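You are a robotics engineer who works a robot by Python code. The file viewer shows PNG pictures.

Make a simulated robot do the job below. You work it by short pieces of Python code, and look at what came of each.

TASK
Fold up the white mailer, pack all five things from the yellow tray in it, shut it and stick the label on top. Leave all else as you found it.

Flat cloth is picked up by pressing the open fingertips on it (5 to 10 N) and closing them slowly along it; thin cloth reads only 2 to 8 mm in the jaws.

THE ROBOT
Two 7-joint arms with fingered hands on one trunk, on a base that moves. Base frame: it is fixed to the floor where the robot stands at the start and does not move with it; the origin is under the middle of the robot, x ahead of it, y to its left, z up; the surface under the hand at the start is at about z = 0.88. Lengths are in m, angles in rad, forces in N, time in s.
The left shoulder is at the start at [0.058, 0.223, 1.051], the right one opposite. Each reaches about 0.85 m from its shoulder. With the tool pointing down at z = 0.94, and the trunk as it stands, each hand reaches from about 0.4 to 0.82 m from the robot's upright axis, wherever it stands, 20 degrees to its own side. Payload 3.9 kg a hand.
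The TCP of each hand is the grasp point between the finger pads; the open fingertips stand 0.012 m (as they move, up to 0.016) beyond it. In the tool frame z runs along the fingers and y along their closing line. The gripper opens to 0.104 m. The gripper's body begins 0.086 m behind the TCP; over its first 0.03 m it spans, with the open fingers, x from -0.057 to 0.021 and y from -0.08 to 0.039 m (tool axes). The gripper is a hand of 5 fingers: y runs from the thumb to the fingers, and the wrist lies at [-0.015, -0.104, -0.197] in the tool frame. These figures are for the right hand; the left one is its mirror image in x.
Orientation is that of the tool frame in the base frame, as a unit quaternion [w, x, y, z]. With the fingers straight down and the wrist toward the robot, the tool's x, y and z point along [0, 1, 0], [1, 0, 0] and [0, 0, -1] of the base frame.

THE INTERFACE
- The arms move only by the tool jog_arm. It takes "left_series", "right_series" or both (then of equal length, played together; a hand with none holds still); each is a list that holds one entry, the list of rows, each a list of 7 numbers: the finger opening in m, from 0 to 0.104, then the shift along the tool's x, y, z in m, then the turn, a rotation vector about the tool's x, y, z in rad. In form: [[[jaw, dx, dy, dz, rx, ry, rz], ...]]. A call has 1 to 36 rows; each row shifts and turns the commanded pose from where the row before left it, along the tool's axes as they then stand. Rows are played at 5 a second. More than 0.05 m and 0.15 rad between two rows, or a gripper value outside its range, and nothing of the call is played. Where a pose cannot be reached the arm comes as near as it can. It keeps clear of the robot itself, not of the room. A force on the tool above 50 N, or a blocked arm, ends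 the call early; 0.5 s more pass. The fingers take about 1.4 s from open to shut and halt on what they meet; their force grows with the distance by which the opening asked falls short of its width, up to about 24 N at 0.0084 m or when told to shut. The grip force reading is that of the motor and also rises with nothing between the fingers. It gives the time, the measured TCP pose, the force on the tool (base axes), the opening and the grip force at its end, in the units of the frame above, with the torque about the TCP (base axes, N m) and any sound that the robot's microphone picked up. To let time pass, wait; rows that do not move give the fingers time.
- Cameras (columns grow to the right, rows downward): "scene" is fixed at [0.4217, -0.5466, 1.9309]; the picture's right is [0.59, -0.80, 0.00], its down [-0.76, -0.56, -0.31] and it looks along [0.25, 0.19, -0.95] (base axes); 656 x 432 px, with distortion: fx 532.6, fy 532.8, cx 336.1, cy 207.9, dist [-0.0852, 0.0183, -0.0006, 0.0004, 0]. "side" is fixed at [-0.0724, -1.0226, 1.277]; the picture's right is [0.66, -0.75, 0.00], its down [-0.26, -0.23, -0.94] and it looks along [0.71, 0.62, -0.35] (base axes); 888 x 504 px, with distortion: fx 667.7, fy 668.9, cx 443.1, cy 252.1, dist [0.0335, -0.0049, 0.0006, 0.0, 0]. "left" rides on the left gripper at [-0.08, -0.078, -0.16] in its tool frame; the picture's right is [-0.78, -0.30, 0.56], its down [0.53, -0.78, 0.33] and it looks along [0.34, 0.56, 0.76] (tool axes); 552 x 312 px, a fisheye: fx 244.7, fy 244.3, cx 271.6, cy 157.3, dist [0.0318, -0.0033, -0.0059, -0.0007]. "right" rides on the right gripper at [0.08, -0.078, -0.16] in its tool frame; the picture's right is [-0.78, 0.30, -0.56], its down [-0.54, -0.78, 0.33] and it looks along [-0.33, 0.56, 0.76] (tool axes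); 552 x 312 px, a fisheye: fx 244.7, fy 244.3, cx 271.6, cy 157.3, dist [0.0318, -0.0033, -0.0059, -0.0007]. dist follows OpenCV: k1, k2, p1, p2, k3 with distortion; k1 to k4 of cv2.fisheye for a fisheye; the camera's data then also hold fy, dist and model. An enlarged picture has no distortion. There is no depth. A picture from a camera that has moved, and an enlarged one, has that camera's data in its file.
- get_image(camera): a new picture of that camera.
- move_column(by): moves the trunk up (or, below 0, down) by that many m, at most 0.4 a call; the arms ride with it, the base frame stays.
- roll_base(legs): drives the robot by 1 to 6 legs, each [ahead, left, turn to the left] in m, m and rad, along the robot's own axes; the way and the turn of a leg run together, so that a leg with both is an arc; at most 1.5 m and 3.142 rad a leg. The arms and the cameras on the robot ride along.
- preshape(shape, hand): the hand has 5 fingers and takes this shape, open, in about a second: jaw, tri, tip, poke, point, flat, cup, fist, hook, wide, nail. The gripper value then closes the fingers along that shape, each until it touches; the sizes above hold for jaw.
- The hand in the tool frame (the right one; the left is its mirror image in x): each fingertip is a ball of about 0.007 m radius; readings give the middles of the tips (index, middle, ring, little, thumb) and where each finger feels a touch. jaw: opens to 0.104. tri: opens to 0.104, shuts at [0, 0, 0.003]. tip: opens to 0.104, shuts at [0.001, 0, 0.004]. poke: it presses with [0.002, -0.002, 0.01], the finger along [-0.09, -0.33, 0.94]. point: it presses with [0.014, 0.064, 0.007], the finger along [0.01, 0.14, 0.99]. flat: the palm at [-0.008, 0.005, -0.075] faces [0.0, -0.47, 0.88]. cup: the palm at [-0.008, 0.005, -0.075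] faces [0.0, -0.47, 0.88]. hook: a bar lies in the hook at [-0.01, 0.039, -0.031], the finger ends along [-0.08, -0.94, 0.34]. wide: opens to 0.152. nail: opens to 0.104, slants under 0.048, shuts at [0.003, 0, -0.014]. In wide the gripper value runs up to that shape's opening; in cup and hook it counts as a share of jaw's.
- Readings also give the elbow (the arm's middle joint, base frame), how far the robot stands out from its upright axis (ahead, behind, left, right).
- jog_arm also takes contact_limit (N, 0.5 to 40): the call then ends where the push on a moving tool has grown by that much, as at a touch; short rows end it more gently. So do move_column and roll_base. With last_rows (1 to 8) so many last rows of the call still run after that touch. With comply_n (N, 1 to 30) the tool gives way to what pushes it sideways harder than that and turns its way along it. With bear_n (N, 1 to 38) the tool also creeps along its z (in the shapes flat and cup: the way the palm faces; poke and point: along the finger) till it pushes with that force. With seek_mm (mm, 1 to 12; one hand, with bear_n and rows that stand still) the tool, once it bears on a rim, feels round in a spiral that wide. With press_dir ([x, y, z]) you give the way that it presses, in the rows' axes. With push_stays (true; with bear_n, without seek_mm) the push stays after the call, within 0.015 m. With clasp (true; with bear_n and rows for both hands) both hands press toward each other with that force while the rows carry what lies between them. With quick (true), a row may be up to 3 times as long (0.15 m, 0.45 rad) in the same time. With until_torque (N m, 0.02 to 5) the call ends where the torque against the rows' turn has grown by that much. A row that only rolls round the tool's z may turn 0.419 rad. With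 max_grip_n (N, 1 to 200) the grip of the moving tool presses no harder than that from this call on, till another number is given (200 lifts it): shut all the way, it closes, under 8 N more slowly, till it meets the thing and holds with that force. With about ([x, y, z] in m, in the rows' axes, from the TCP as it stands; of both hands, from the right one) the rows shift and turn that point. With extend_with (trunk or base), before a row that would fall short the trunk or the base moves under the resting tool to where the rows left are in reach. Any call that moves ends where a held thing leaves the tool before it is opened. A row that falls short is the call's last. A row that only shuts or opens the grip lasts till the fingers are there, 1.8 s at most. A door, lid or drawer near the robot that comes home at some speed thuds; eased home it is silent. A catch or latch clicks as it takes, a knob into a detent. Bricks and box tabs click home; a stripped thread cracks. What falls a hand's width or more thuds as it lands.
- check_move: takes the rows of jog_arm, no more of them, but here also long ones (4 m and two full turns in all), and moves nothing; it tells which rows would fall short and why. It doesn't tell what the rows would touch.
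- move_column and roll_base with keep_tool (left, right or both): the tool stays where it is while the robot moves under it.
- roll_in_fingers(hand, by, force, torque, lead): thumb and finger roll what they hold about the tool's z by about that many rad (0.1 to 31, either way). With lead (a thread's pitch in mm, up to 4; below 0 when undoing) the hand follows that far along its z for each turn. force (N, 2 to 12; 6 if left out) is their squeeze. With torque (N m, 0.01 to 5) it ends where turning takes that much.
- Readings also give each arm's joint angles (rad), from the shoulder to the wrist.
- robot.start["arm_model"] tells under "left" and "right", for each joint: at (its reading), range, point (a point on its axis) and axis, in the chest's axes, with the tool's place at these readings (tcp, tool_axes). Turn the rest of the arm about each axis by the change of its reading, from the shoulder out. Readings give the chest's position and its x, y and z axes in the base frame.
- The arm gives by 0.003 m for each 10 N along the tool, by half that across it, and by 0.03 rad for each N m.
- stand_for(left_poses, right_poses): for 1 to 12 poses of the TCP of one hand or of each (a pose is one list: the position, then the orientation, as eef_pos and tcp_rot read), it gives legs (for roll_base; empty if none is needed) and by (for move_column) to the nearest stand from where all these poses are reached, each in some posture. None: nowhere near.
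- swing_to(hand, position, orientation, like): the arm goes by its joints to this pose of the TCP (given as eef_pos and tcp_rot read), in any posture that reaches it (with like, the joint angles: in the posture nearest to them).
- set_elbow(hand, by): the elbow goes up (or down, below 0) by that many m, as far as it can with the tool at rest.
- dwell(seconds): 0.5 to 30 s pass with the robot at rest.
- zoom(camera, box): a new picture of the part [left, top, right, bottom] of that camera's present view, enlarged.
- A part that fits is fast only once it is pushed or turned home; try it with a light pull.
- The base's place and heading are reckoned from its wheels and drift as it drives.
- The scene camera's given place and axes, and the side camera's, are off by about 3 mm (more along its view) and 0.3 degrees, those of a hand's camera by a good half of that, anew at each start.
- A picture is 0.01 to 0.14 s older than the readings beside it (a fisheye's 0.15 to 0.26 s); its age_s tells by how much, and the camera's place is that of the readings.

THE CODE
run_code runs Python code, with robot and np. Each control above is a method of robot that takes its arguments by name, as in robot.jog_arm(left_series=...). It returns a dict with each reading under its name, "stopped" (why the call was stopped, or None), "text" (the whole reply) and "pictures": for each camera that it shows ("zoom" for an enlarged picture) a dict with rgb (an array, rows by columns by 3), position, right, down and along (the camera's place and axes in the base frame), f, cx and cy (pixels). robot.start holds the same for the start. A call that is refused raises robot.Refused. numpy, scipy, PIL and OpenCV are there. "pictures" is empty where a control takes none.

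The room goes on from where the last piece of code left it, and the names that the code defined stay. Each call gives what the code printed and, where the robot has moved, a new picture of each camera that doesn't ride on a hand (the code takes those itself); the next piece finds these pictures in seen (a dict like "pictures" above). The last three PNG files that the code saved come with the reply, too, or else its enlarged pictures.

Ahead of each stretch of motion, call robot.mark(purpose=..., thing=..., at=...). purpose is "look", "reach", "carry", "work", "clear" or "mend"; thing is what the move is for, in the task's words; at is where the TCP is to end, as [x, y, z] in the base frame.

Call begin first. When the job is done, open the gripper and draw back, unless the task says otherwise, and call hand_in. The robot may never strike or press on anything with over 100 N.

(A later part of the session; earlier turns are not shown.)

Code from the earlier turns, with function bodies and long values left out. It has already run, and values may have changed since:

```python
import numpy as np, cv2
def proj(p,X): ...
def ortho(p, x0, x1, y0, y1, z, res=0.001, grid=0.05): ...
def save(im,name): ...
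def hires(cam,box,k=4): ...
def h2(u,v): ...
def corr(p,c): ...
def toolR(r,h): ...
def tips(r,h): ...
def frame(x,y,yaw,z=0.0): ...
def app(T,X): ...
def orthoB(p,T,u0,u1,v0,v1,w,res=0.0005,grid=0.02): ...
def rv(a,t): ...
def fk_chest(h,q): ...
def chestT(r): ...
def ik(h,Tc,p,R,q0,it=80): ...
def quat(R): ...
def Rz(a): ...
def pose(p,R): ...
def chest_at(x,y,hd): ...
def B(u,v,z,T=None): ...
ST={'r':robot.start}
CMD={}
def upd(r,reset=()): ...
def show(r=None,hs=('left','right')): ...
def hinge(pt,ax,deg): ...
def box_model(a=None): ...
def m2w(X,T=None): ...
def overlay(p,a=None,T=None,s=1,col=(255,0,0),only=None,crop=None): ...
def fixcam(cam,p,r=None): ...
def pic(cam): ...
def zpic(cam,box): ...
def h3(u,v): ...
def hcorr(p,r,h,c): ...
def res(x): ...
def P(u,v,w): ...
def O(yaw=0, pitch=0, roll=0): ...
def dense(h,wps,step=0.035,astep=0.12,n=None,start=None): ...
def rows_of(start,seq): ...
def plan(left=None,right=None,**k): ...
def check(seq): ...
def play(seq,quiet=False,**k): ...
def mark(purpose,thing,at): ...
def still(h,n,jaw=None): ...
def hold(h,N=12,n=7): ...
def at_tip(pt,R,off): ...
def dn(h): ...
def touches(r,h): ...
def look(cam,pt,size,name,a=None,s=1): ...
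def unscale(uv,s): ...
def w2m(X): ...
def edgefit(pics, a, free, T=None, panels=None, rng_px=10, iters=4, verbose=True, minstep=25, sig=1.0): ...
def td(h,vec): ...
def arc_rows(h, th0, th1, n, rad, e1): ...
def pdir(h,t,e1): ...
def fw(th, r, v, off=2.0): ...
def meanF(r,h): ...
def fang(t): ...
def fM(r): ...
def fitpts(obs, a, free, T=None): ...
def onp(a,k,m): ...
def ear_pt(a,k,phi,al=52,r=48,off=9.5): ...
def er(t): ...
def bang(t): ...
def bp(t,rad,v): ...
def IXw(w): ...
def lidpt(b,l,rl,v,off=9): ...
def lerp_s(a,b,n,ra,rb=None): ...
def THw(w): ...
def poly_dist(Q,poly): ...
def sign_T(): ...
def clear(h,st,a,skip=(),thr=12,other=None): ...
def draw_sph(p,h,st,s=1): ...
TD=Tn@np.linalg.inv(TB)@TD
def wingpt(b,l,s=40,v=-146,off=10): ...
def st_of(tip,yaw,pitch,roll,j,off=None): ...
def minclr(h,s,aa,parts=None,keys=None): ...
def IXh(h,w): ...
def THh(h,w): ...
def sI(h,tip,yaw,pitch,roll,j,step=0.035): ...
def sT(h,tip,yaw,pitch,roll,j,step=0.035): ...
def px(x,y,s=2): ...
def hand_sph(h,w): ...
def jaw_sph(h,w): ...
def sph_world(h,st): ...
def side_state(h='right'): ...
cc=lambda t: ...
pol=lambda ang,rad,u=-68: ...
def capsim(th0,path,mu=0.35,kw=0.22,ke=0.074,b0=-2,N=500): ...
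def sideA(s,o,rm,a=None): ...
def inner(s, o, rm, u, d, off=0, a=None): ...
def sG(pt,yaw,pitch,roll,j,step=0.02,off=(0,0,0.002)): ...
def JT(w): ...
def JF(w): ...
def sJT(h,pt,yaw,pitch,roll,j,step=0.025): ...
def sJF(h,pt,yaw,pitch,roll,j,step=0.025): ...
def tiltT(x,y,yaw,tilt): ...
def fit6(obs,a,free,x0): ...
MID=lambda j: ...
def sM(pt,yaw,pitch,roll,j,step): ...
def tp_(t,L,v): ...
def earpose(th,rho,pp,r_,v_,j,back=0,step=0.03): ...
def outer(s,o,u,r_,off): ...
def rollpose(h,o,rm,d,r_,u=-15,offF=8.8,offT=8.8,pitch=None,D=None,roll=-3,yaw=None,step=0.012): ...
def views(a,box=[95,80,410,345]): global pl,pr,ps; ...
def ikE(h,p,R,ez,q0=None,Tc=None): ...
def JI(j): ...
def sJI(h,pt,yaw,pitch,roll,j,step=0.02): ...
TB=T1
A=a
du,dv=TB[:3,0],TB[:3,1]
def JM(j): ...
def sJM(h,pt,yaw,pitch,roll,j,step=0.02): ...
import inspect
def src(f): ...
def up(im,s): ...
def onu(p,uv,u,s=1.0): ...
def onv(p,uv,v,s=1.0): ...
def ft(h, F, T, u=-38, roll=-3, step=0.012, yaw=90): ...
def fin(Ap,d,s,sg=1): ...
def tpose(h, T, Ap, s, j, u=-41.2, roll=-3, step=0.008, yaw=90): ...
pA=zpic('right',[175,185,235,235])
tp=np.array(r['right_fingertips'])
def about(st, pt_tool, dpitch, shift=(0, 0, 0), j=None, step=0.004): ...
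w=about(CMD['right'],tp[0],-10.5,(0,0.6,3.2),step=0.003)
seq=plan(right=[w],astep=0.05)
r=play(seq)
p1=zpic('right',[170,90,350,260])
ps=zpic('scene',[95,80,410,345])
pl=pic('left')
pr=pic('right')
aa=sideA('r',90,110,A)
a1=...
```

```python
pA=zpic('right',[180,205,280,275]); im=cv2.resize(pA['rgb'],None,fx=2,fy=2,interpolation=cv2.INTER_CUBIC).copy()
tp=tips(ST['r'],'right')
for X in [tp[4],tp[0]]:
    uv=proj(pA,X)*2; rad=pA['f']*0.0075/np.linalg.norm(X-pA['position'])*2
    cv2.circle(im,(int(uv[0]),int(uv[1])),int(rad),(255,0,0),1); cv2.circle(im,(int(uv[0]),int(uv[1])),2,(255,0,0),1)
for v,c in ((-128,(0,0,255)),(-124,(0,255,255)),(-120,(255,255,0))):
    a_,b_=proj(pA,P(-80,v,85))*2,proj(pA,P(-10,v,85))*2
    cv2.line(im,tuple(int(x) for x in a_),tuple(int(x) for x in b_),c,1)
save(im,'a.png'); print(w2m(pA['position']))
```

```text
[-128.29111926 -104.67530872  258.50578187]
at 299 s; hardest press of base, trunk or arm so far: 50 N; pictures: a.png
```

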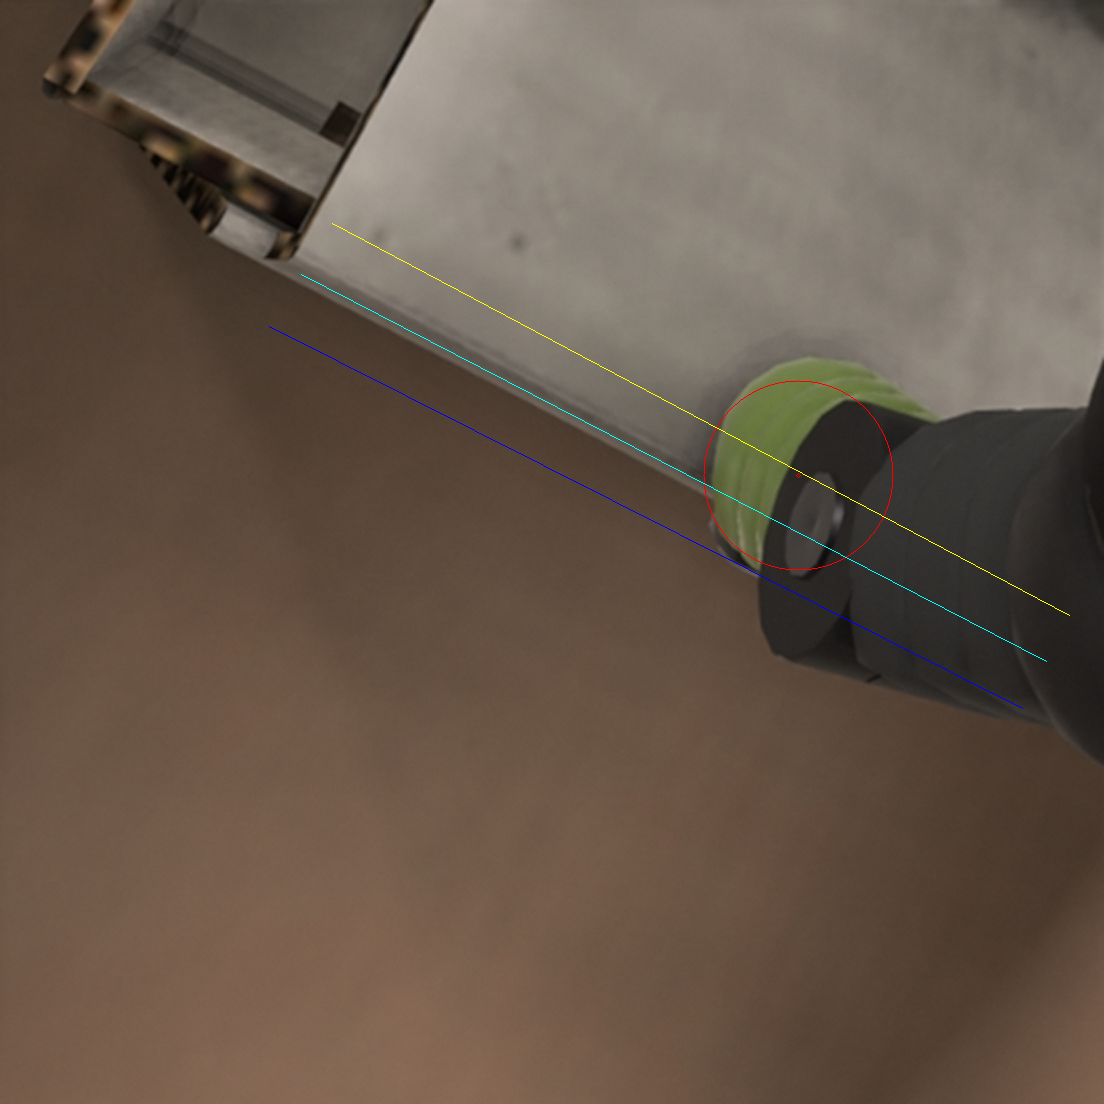

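```python
st=CMD['right']; hp=st[1].T@(P(-42,-123,84)-st[0])
w=about(st,hp,17,(0,3.5,0),step=0.01)
mark('work','rim of the right side wall',w[0])
seq=plan(right=[w],astep=0.05); print(len(seq['right']))
pd=[float(x) for x in w[1].T@np.array([0,0,-1.])]
r=play(seq,bear_n=10,press_dir=dn('right'),push_stays=True); tc=touches(r,'right'); print(tc,r['right_fingertips'][4])
th=w2m(tips(r,'right'))[4]
if 'th' in tc and abs(tc['th'][1]-th[1])<4.5:
    w=[CMD['right'][0]+0.003*dv,CMD['right'][1],CMD['right'][2],0.001]
    seq=plan(right=[w]); seq['right']+=[seq['right'][-1]]*4
    r=play(seq,bear_n=24,press_dir=dn('right'),push_stays=True); print(touches(r,'right'),r['right_mean force'],r['left_mean force'],r['right_fingertips'][4])
p1=zpic('right',[170,90,350,260]); save(cv2.resize(p1['rgb'],None,fx=1.6,fy=1.6,interpolation=cv2.INTER_CUBIC),'a.png')
ps=zpic('scene',[95,80,410,345])
T1,a1=edgefit([ps],a1,['x','y','yaw','f','b','lid'],panels=['slotl1','slotl-1','il','f','efl','lid','tuck','wl','wr'],rng_px=10); save(overlay(ps,a1,s=2),'b.png')
```

```text
6
t 301.0 stopped None
  | right joints allow a turn about the tool's z of: [3.84, -2.443]
  | hardest press of base, trunk or arm so far: 50 N
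  | stops so far: 1
right uvz [-41.9 -90.4 973.1] F [-1.2 -0.9 13.9] w 0.0475 gf 1.2 jaw q [ 1.96  0.77 -1.47  1.75  2.04 -1.3  -0.58] cmd-meas [0. 0. 0.] 0.0
    idx [-48.9 -61.6 966.4] mid [-31.6 -62.5 967.6] thumb [ -40.4 -123.6  973.6] {'right_touch': [[0.0093, 0.0315, 0.0117], None, None, None, [-0.0009, -0.0351, 0.0106]]}
{'idx': [-50.8, -60.2, 76.1], 'th': [-40.4, -126.4, 83.9]} [-0.0013, -0.0331, 0.0027]
t 302.9 stopped None
  | right joints allow a turn about the tool's z of: [3.84, -2.443]
  | hardest press of base, trunk or arm so far: 50 N
  | stops so far: 1
right uvz [-42.7 -86.5 972.6] F [-1.4 -1.7 22.9] w 0.0481 gf 2.5 jaw q [ 1.96  0.76 -1.47  1.75  2.02 -1.3  -0.57] cmd-meas [0. 0. 0.] 0.0
    idx [-48.3 -58.4 964.7] mid [-32.3 -58.6 967. ] thumb [ -40.8 -122.9  973.7] {'right_touch': [[0.0102, 0.03, 0.0119], None, None, None, [-0.0039, -0.0379, 0.0093]]}
{'idx': [-52.3, -57.9, 75.2], 'th': [-38.3, -125.1, 85.4]} [-0.6, -3.1, 23.45] [0.39, 1.09, 2.02] [-0.0017, -0.0364, 0.0027]
{'x': 0.539, 'y': -0.2735, 'yaw': 17.9341, 'f': 76.2839, 'b': 89.6783, 'lid': 15.3303} n 227 inl 185 med 0.5
at 303 s; hardest press of base, trunk or arm so far: 50 N; pictures: scene, side, a.png, b.png
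```

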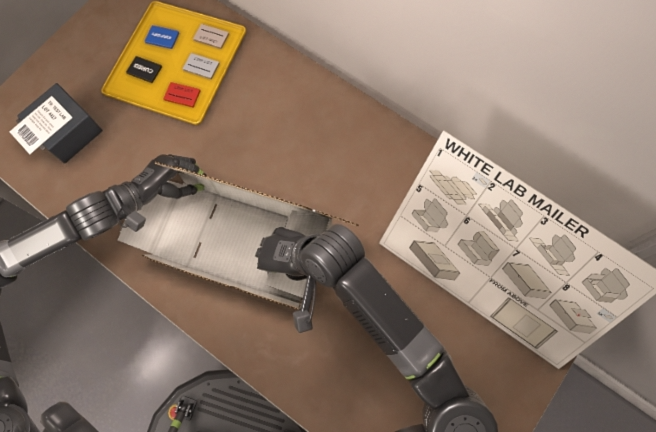

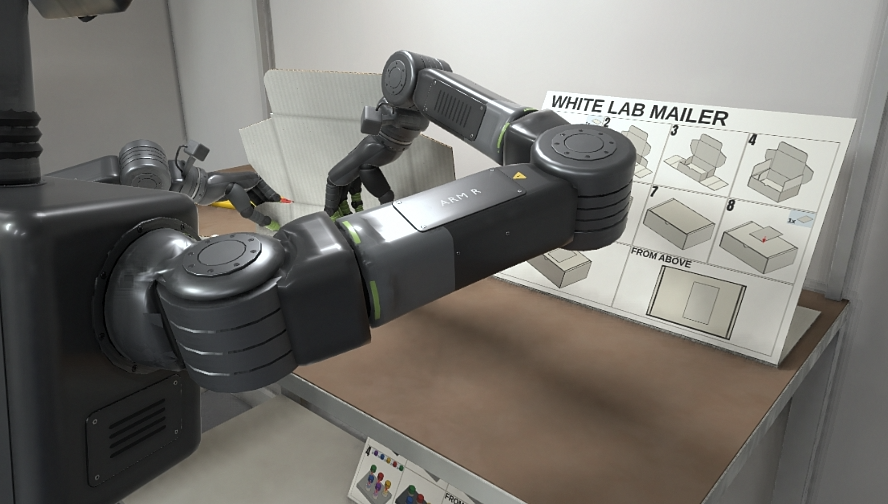

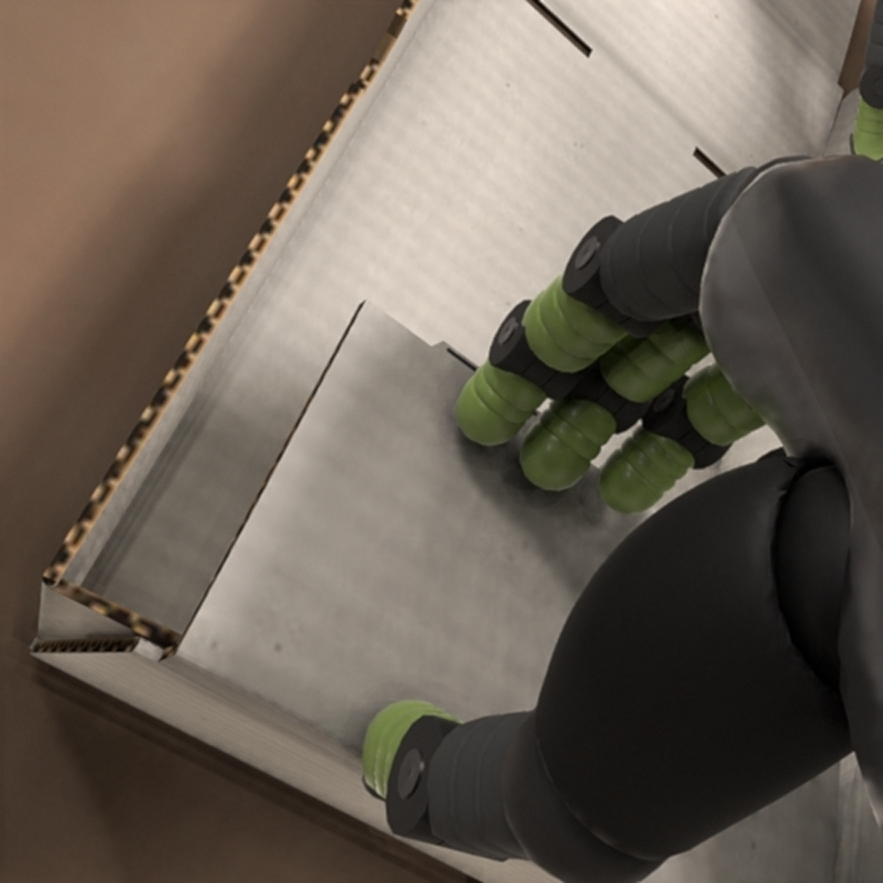

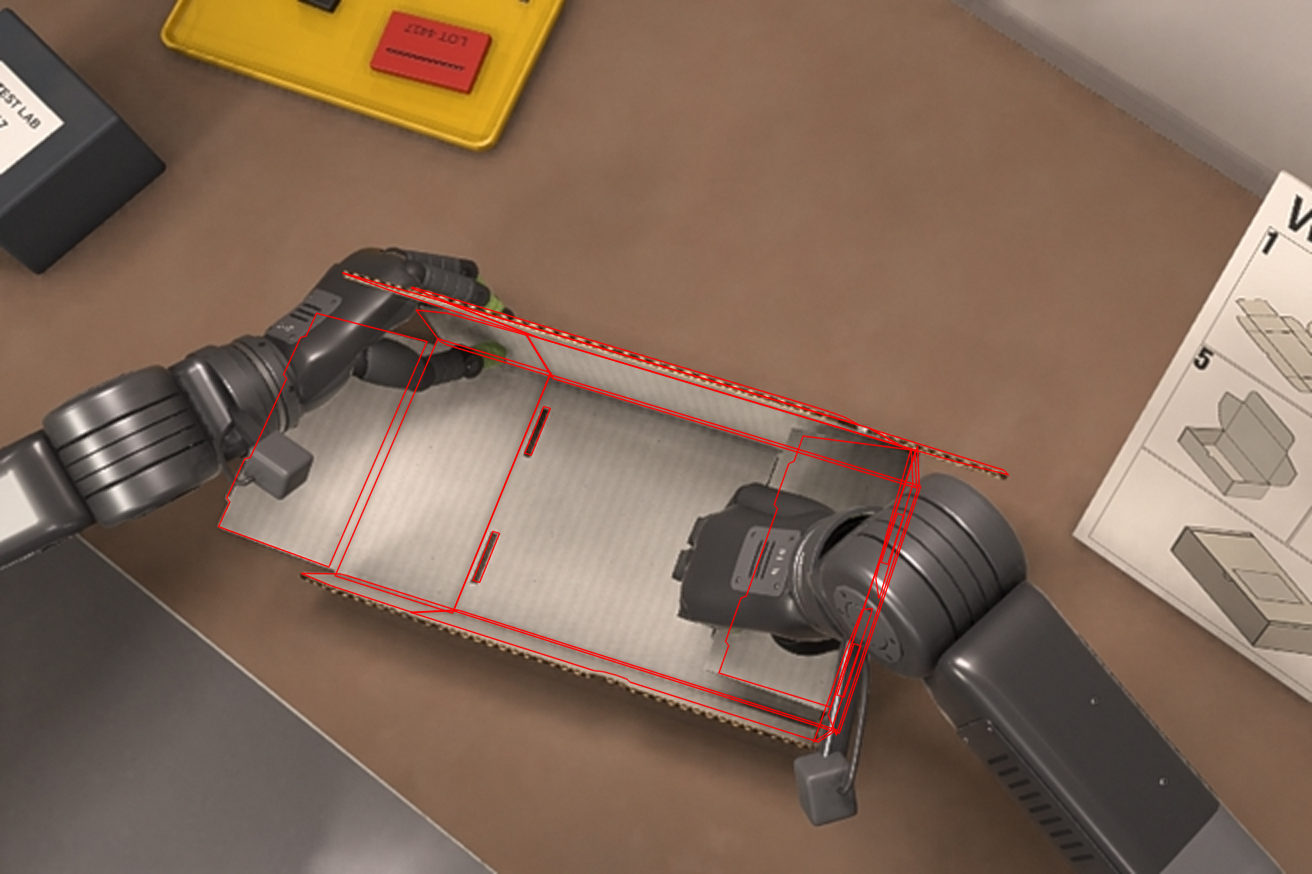

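```python
TB=T1.copy() if False else TB
CMD['right'][0]=CMD['right'][0]+np.array([0,0,-0.0085])+0.0005*dv
def tt(h,T,F,j=None,u=-41.2,roll=-3,step=0.006,yaw=90):
    # thumb ball at T; the fingers toward F (their distance sets the opening unless j is given)
    sg=1 if h=='right' else -1
    e=np.array(F,float)-np.array(T,float); p=np.degrees(np.arctan2(e[1],sg*e[0])); jj=max(0,(np.hypot(*e)-14.7)/1000) if j is None else j
    return sJT(h,P(u,T[0],T[1]),sg*yaw,p,sg*roll,jj,step)
j=CMD['right'][2]
W=[tt('right',(-122.5,88.5),(-62,80),j=j,step=0.004),tt('right',(-123.0,92.5),(-66,70),j=j,step=0.004)]
seq=plan(right=W,astep=0.07); print(len(seq['right']))
mark('mend','right side wall of the mailer',seq['right'][-1][0])
seq['right']+=[seq['right'][-1]]*2
r=play(seq); print(touches(r,'right'),TB[:3,:3].T@r['right_mean force'],r['right_fingertips'])
```

```text
6
t 304.8 stopped stopped in row 8 (right hand): the held thing left the tool; the commanded pose is now the measured one
  | right joints allow a turn about the tool's z of: [3.665, -2.269]
  | hardest press of base, trunk or arm so far: 50 N
  | stops so far: 1
  | stopped in row 8 (right hand): the held thing left the tool; the commanded pose is now the measured one
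right uvz [-40.8 -91.1 970.1] F [-0.4  0.4  3.8] w 0.0468 gf 0.0 jaw q [ 2.02  0.65 -1.52  1.7   1.95 -1.45 -0.5 ] cmd-meas [0. 0. 0.] 0.0
    idx [-46.5 -65.5 956.3] mid [-29.7 -63.7 957.4] thumb [ -40.5 -121.8  977.3] {'right_touch': [[0.0102, 0.0304, 0.0119], None, None, None, None]}
{'idx': [-50.6, -66.2, 66.8]} [ 0.2098341   3.69347663 12.69      ] [[0.0058, 0.0287, 0.0047], [-0.0111, 0.03, 0.0039], [-0.0284, 0.031, 0.0004], [-0.0425, 0.0332, -0.0113], [0.0, -0.0314, 0.0029]]
at 305 s; hardest press of base, trunk or arm so far: 50 N; pictures: scene, side
```

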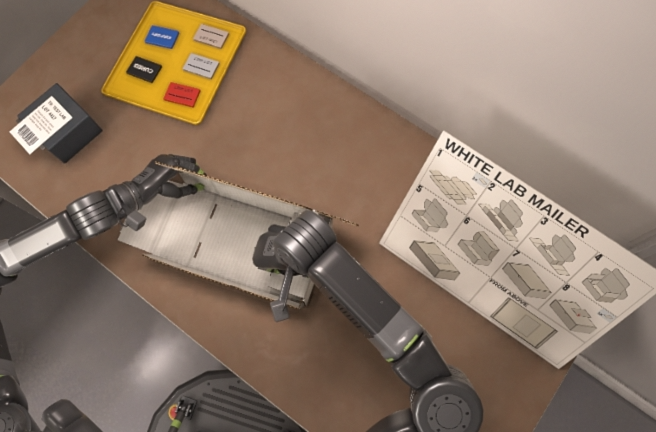

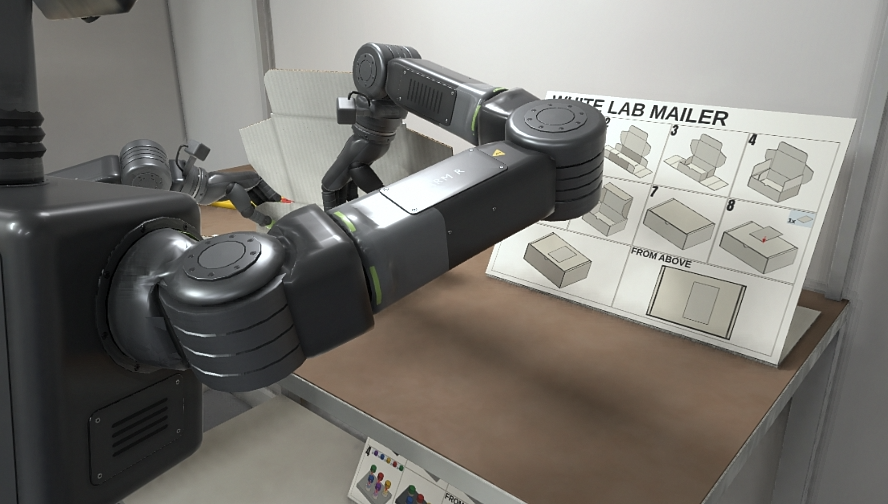

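```python
CMD['right'][0]=CMD['right'][0]+np.array([0,0,-0.0013])
j=0.057
W=[tt('right',(-131.5,94),(-63,72.8),j=j,step=0.004),tt('right',(-134,84),(-63,72.5),j=j,step=0.006),tt('right',(-133.5,72),(-62,72.2),j=j,step=0.006),tt('right',(-131.0,66),(-60,72.0),j=j,step=0.004)]
seq=plan(right=W,astep=0.07); print(len(seq['right']))
for s in seq['right']: s[2]=j
mark('mend','right side wall of the mailer',seq['right'][-1][0])
seq['right']+=[seq['right'][-1]]*3
r=play(seq); print(touches(r,'right'),TB[:3,:3].T@r['right_mean force'],TB[:3,:3].T@r['left_mean force'],r['right_fingertips'])
p1=zpic('right',[150,90,350,260]); save(cv2.resize(p1['rgb'],None,fx=1.6,fy=1.6,interpolation=cv2.INTER_CUBIC),'a.png')
ps=zpic('scene',[95,80,410,345])
T1,a1=edgefit([ps],a1,['x','y','yaw','f','lid'],panels=['slotl1','slotl-1','il','f','efl','lid','tuck','wl','wr'],rng_px=10); save(overlay(ps,a1,s=2),'b.png')
```

```text
7
t 307.4 stopped None
  | right joints allow a turn about the tool's z of: [3.84, -2.443]
  | hardest press of base, trunk or arm so far: 50 N
  | stops so far: 1
right uvz [-42.8 -96.  954.5] F [-2.2 -3.7  0.7] w 0.053 gf 7.0 jaw q [ 1.81  0.88 -1.38  1.8   2.07 -1.18 -0.67] cmd-meas [ 1.5  0.6 -0.5] 0.3
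    idx [-48.5 -63.3 952.5] mid [-30.9 -63.  955. ] thumb [ -42.9 -130.8  949.2] {'right_touch': [[0.0089, 0.0343, 0.0118], None, None, None, [0.0012, -0.029, 0.0037]]}
{'idx': [-51.1, -60.8, 63.0], 'th': [-43.9, -124.6, 66.5]} [-0.0670746  -2.19143811  2.31      ] [ 0.86072254  1.91607847 -0.06      ] [[0.006, 0.0324, 0.0043], [-0.0118, 0.033, 0.0027], [-0.0284, 0.031, 0.0004], [-0.0425, 0.0332, -0.0113], [0.0001, -0.0351, 0.0025]]
{'x': 0.5411, 'y': -0.2708, 'yaw': 16.7396, 'f': 75.2527, 'lid': 16.1622} n 240 inl 231 med 0.32
at 308 s; hardest press of base, trunk or arm so far: 50 N; pictures: scene, side, a.png, b.png
```

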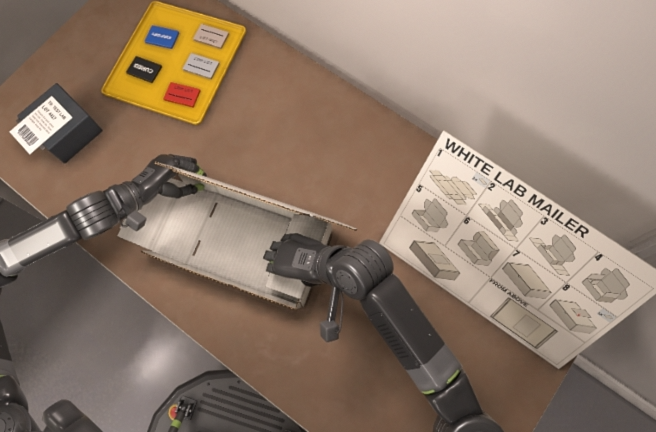

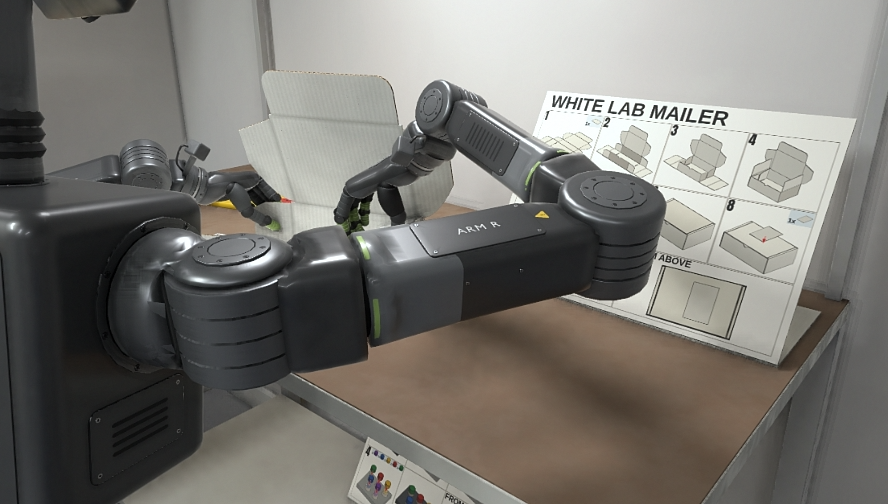

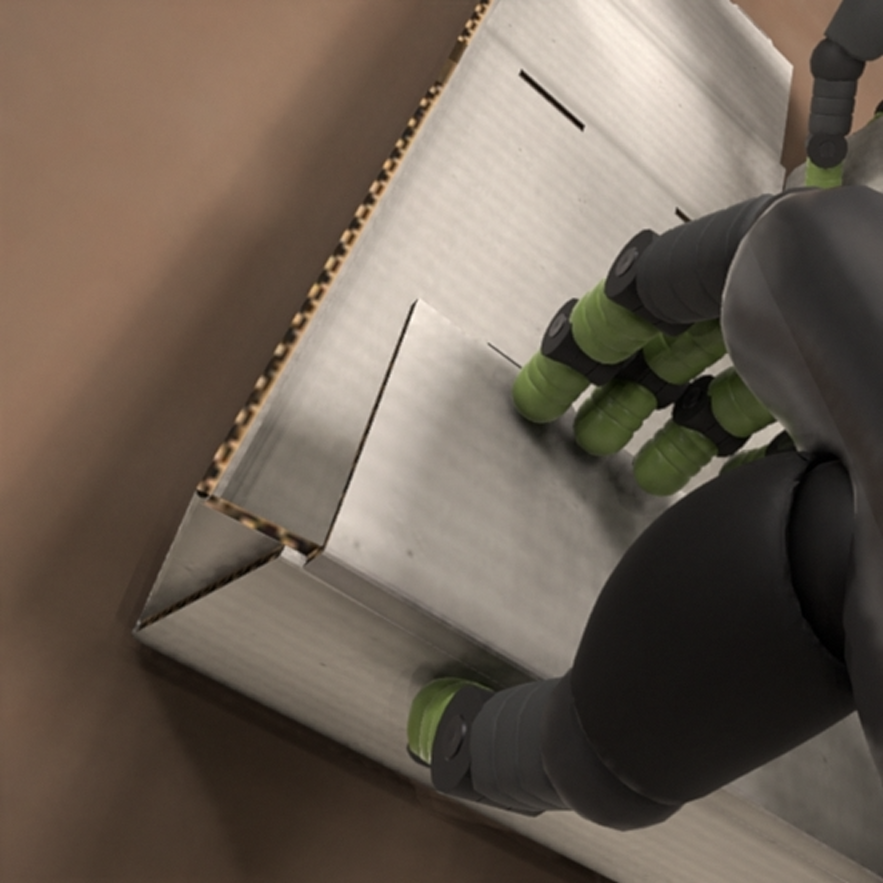

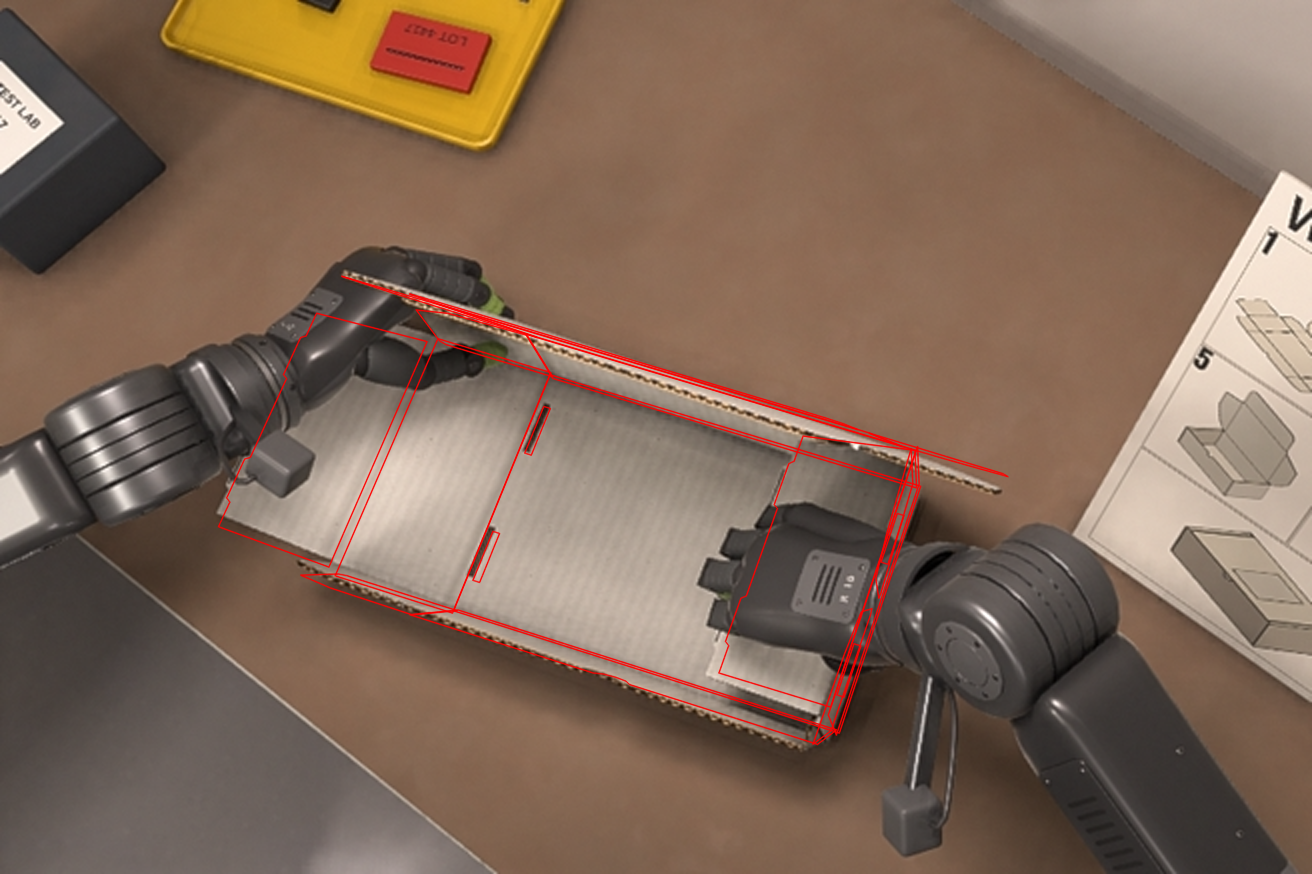

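```python
mark('work','right side wall of the mailer',CMD['right'][0])
r=play(still('right',6),bear_n=12,press_dir=dn('right'),push_stays=True)
print(touches(r,'right'),TB[:3,:3].T@r['right_mean force'],TB[:3,:3].T@r['left_mean force'],r['right_fingertips'],r['right_wrist_torque'])
ps=zpic('scene',[95,80,410,345]); pl=pic('left')
a1['b']=86; a1['lid']=20
T1,a1=edgefit([ps],a1,['x','y','yaw','f','lid'],T=T1,panels=['slotl1','slotl-1','il','f','efl','lid','tuck','wl','wr'],rng_px=10)
TB=T1.copy(); du,dv=TB[:3,0].copy(),TB[:3,1].copy()
save(overlay(ps,a1,s=2),'a.png'); save(overlay(pl,a1,s=2),'b.png')
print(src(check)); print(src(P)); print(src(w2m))
print(np.round(TB[:3,:3].T@CMD['left'][1],2), np.round(w2m(CMD['left'][0]),1))
print(minclr('left',[CMD['left'][0],CMD['left'][1],0.003],a1))
```

```text
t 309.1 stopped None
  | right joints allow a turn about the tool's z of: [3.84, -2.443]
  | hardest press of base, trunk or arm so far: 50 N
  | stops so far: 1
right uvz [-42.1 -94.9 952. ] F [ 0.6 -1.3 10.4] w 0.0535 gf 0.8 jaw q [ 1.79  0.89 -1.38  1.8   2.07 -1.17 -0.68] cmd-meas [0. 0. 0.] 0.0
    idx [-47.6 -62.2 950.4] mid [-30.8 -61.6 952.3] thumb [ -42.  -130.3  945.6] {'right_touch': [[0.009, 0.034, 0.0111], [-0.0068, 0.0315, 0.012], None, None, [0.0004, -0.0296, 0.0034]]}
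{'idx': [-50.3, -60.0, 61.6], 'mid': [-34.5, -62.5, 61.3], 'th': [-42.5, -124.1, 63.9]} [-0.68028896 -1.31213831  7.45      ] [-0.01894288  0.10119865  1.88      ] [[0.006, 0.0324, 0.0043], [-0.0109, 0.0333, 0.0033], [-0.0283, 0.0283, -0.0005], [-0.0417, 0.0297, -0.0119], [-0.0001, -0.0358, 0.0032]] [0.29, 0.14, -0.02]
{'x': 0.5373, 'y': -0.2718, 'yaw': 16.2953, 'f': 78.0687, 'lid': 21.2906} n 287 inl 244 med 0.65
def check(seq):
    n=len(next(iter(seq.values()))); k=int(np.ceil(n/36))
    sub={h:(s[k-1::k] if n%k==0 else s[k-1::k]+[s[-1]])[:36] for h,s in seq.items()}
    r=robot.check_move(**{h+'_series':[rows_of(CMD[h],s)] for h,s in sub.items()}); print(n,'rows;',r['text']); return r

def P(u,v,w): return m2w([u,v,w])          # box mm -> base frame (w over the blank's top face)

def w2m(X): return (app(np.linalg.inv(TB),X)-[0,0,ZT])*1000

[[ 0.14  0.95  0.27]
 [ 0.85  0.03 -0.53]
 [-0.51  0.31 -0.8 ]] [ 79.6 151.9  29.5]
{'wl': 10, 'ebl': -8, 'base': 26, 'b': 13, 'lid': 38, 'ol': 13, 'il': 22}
at 309 s; hardest press of base, trunk or arm so far: 50 N; pictures: scene, side, a.png, b.png
```

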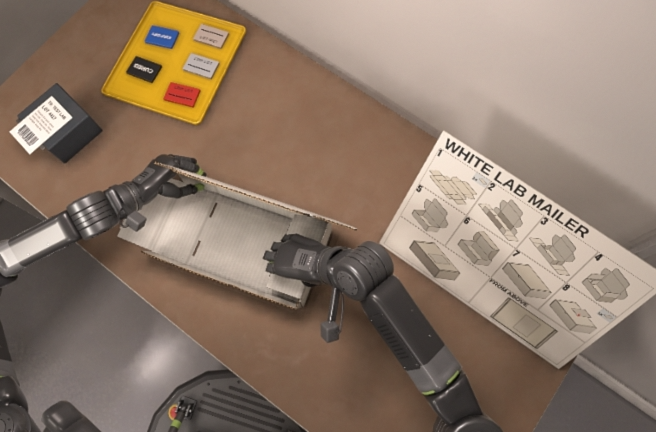

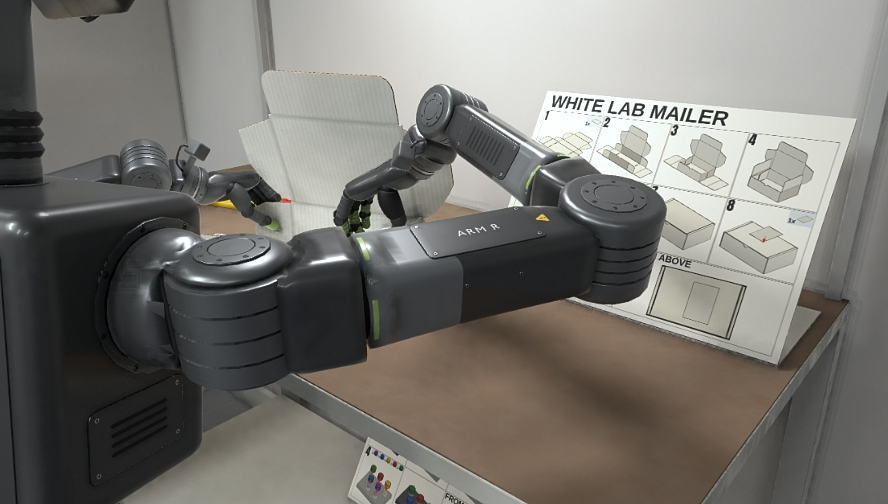

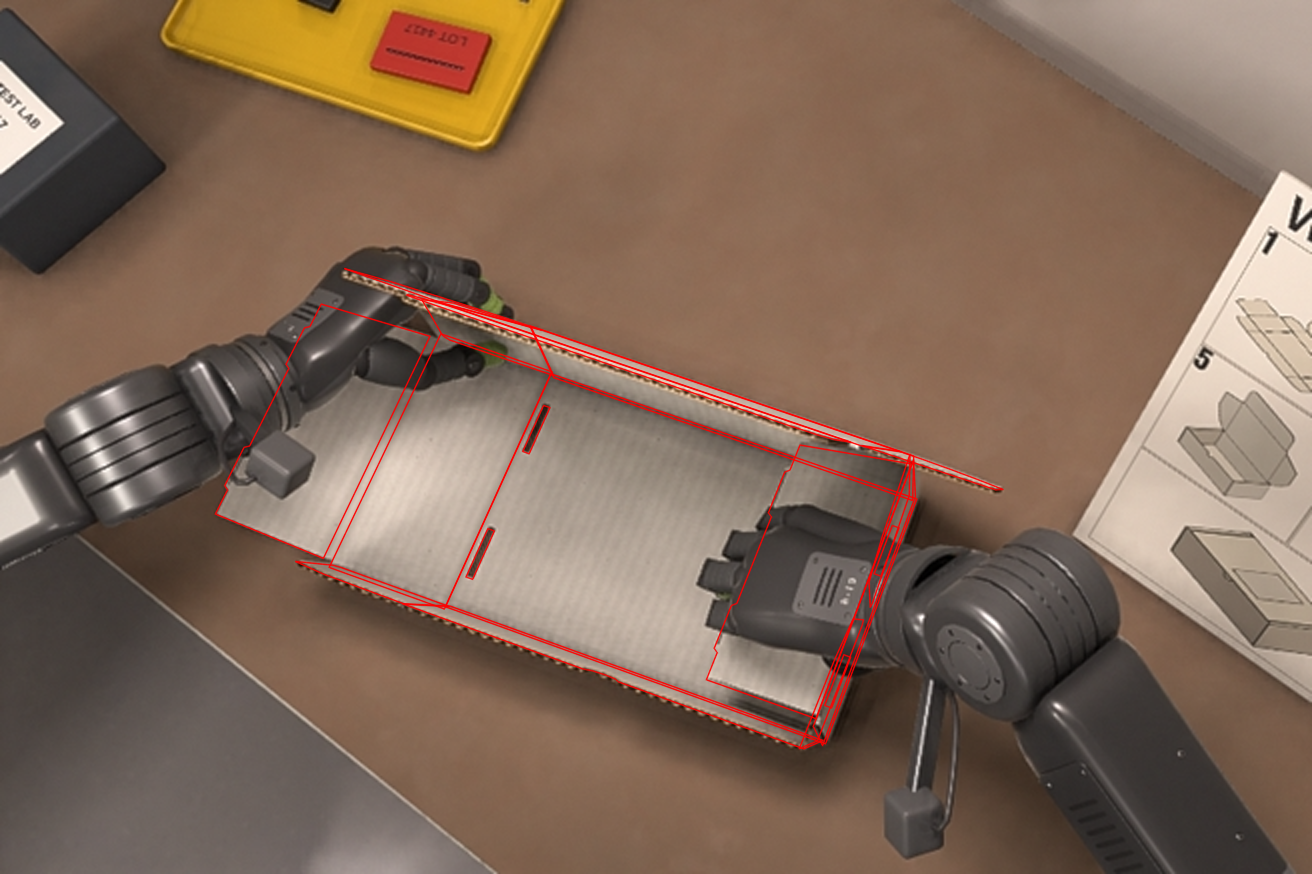

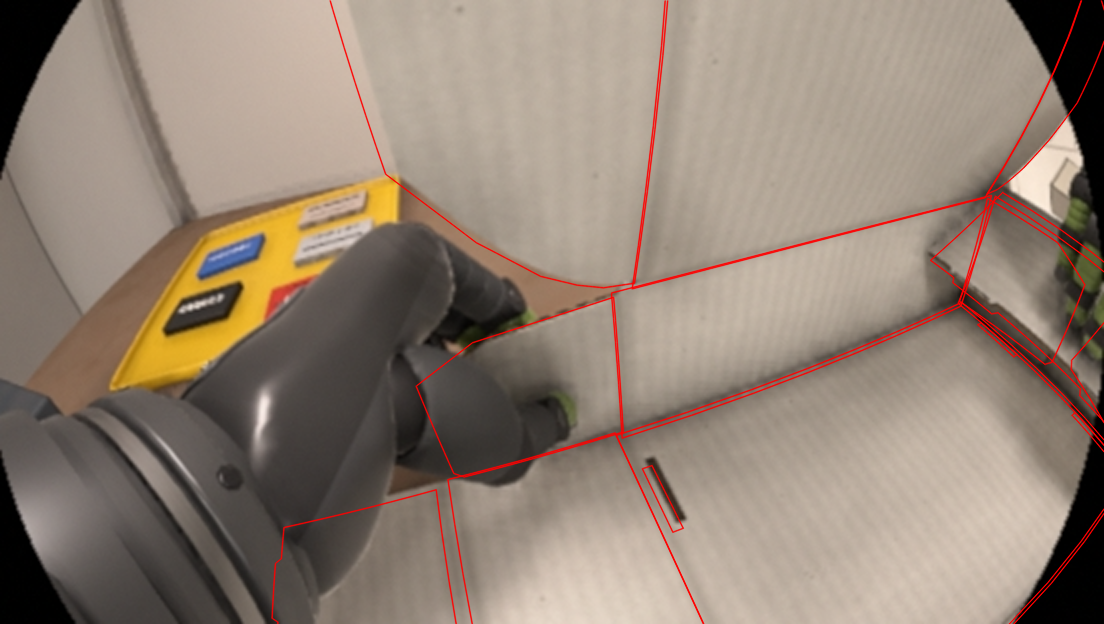

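```python
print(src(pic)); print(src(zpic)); print(TD)
pl=zpic('left',[200,120,480,312]); pr=zpic('right',[200,40,400,240])
T2,a2=edgefit([pl,pr],a1,['x','y','yaw'],T=TB,panels=['slotl1','slotl-1','il'],rng_px=22)
save(np.hstack([cv2.resize(overlay(pl,a1,T=T2,s=1) if 'T' in inspect.signature(overlay).parameters else overlay(pl,a1,s=1),(800,800)),cv2.resize(overlay(pr,a1,T=T2,s=1) if 'T' in inspect.signature(overlay).parameters else overlay(pr,a1,s=1),(800,800))]),'a.png')
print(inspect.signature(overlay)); print(np.linalg.inv(TB)@T2)
```

```text
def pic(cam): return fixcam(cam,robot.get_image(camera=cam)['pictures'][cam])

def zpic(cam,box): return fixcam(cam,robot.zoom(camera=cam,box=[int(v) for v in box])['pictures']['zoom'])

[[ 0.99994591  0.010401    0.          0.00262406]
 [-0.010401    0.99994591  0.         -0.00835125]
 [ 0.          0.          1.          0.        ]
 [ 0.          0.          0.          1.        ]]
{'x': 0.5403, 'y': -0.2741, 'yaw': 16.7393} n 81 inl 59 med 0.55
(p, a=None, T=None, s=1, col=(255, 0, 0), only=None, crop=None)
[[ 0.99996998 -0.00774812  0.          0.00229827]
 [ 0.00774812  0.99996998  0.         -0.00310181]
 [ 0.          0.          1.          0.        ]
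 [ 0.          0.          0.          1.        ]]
at 309 s; hardest press of base, trunk or arm so far: 50 N; pictures: a.png
```

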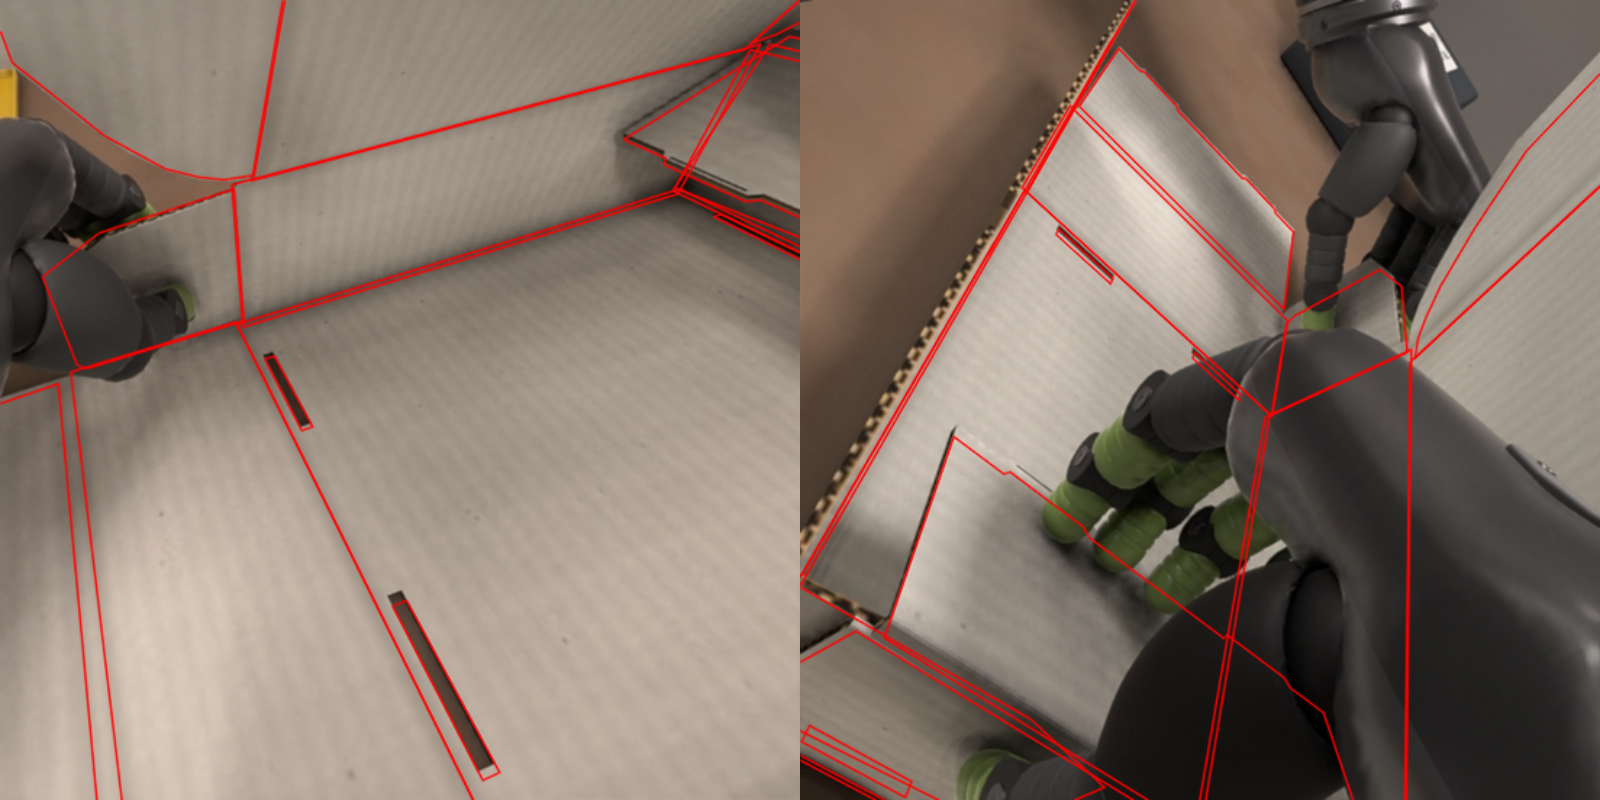

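```python
TD=T2@np.linalg.inv(TB)@TD; TB=T2.copy(); du,dv=TB[:3,0].copy(),TB[:3,1].copy()
A=dict(a1); A['rr']=15; A['ir']=97; print(A); show()
R0=CMD['left'][1]; p0=CMD['left'][0]; print(w2m(p0))
def wl(u,v,w,R,j,step=0.02): return [P(u,v,w),R,j,step]
for roll,v in ((-10,90),(-20,90),(-30,90),(-20,70)):
    W=[wl(81,185,38,R0,0.024,0.012),wl(78,222,52,R0,0.024,0.02),wl(10,200,100,O(0,10,-28),0.04,0.035),wl(-85,v+25,112,O(0,5,roll),0.05,0.03),wl(-96,v+8,78,O(0,5,roll),0.05,0.02),wl(-93,v,52,O(0,5,roll),0.05,0.015),wl(-83,v,52,O(0,0,roll),0.0,0.01)]
    seq=plan(left=W); c=check(seq)
    print(roll,v,[ (i,{k:x for k,x in minclr('left',s,A).items() if x<10}) for i,s in enumerate(seq['left'])])
```

```text
{'f': np.float64(78.06873121671612), 'efr': 88, 'b': 86, 'lid': np.float64(21.29064624096307), 'ebr': 88, 'ir': 97, 'rr': 15, 'or': 90}
t 309.1 stopped None
  | right joints allow a turn about the tool's z of: [3.84, -2.443]
  | hardest press of base, trunk or arm so far: 50 N
  | stops so far: 1
left uvz [ 78.  154.9 916.1] F [-0.2 -0.2  2.8] w 0.0055 gf 23.8 jaw q [ 1.25  0.91 -1.01  1.93  0.88 -0.81  1.13] cmd-meas [ 0.5 -0.5 -4.6] 0.4
    idx [ 85.8 149.1 918.5] mid [ 87.2 163.9 911.6] thumb [ 74.7 154.9 914.1] {'left_touch': [[-0.0063, 0.0048, 0.0024], [0.0103, 0.0023, 0.0008], [0.0274, -0.0007, -0.0022], None, [0.0021, 0.0007, 0.0037]]}
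right uvz [-37.5 -95.6 952. ] F [ 0.7 -1.2 10.4] w 0.0535 gf 0.8 jaw q [ 1.79  0.89 -1.38  1.8   2.07 -1.17 -0.68] cmd-meas [0. 0. 0.] 0.0
    idx [-44.  -63.1 950.4] mid [-27.2 -62.  952.3] thumb [ -36.4 -131.   945.6] {'right_touch': [[0.009, 0.034, 0.0111], [-0.0068, 0.0315, 0.012], None, None, [0.0004, -0.0296, 0.0034]]}
[ 78.46162809 154.4483929   29.50073991]
18 rows; every row is in reach
left fingertips at the last pose, as now bent (base frame): [[0.444, -0.213, 0.937], [0.437, -0.198, 0.936], [0.429, -0.183, 0.935], [0.428, -0.166, 0.944], [0.429, -0.211, 0.937]]
-10 90 [(0, {'ebl': -5}), (1, {'ebl': -1}), (2, {'ebl': 3}), (3, {'ebl': 7}), (4, {'ebl': 9}), (5, {}), (6, {}), (7, {}), (8, {}), (9, {}), (10, {}), (11, {}), (12, {}), (13, {}), (14, {}), (15, {}), (16, {'f': 2}), (17, {'f': -9, 'efl': 9})]
18 rows; every row is in reach
left fingertips at the last pose, as now bent (base frame): [[0.444, -0.213, 0.937], [0.437, -0.199, 0.934], [0.43, -0.184, 0.93], [0.428, -0.166, 0.936], [0.429, -0.211, 0.937]]
-20 90 [(0, {'ebl': -5}), (1, {'ebl': -1}), (2, {'ebl': 3}), (3, {'ebl': 7}), (4, {'ebl': 9}), (5, {}), (6, {}), (7, {}), (8, {}), (9, {}), (10, {}), (11, {}), (12, {}), (13, {}), (14, {}), (15, {}), (16, {'f': 2}), (17, {'f': -9, 'efl': 8})]
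18 rows; every row is in reach
left fingertips at the last pose, as now bent (base frame): [[0.444, -0.213, 0.939], [0.438, -0.2, 0.932], [0.43, -0.186, 0.925], [0.428, -0.167, 0.929], [0.429, -0.211, 0.937]]
-30 90 [(0, {'ebl': -5}), (1, {'ebl': -1}), (2, {'ebl': 3}), (3, {'ebl': 7}), (4, {'ebl': 9}), (5, {}), (6, {}), (7, {}), (8, {}), (9, {}), (10, {}), (11, {}), (12, {}), (13, {}), (14, {}), (15, {}), (16, {'f': 2}), (17, {'f': -9, 'efl': 7})]
19 rows; every row is in reach
left fingertips at the last pose, as now bent (base frame): [[0.449, -0.233, 0.938], [0.443, -0.218, 0.934], [0.436, -0.203, 0.93], [0.434, -0.186, 0.936], [0.435, -0.23, 0.937]]
-20 70 [(0, {'ebl': -5}), (1, {'ebl': -1}), (2, {'ebl': 3}), (3, {'ebl': 7}), (4, {'ebl': 9}), (5, {}), (6, {}), (7, {}), (8, {}), (9, {}), (10, {}), (11, {}), (12, {}), (13, {}), (14, {}), (15, {}), (16, {}), (17, {'f': 1}), (18, {'f': -9})]
at 309 s; hardest press of base, trunk or arm so far: 50 N; pictures: scene, side
```

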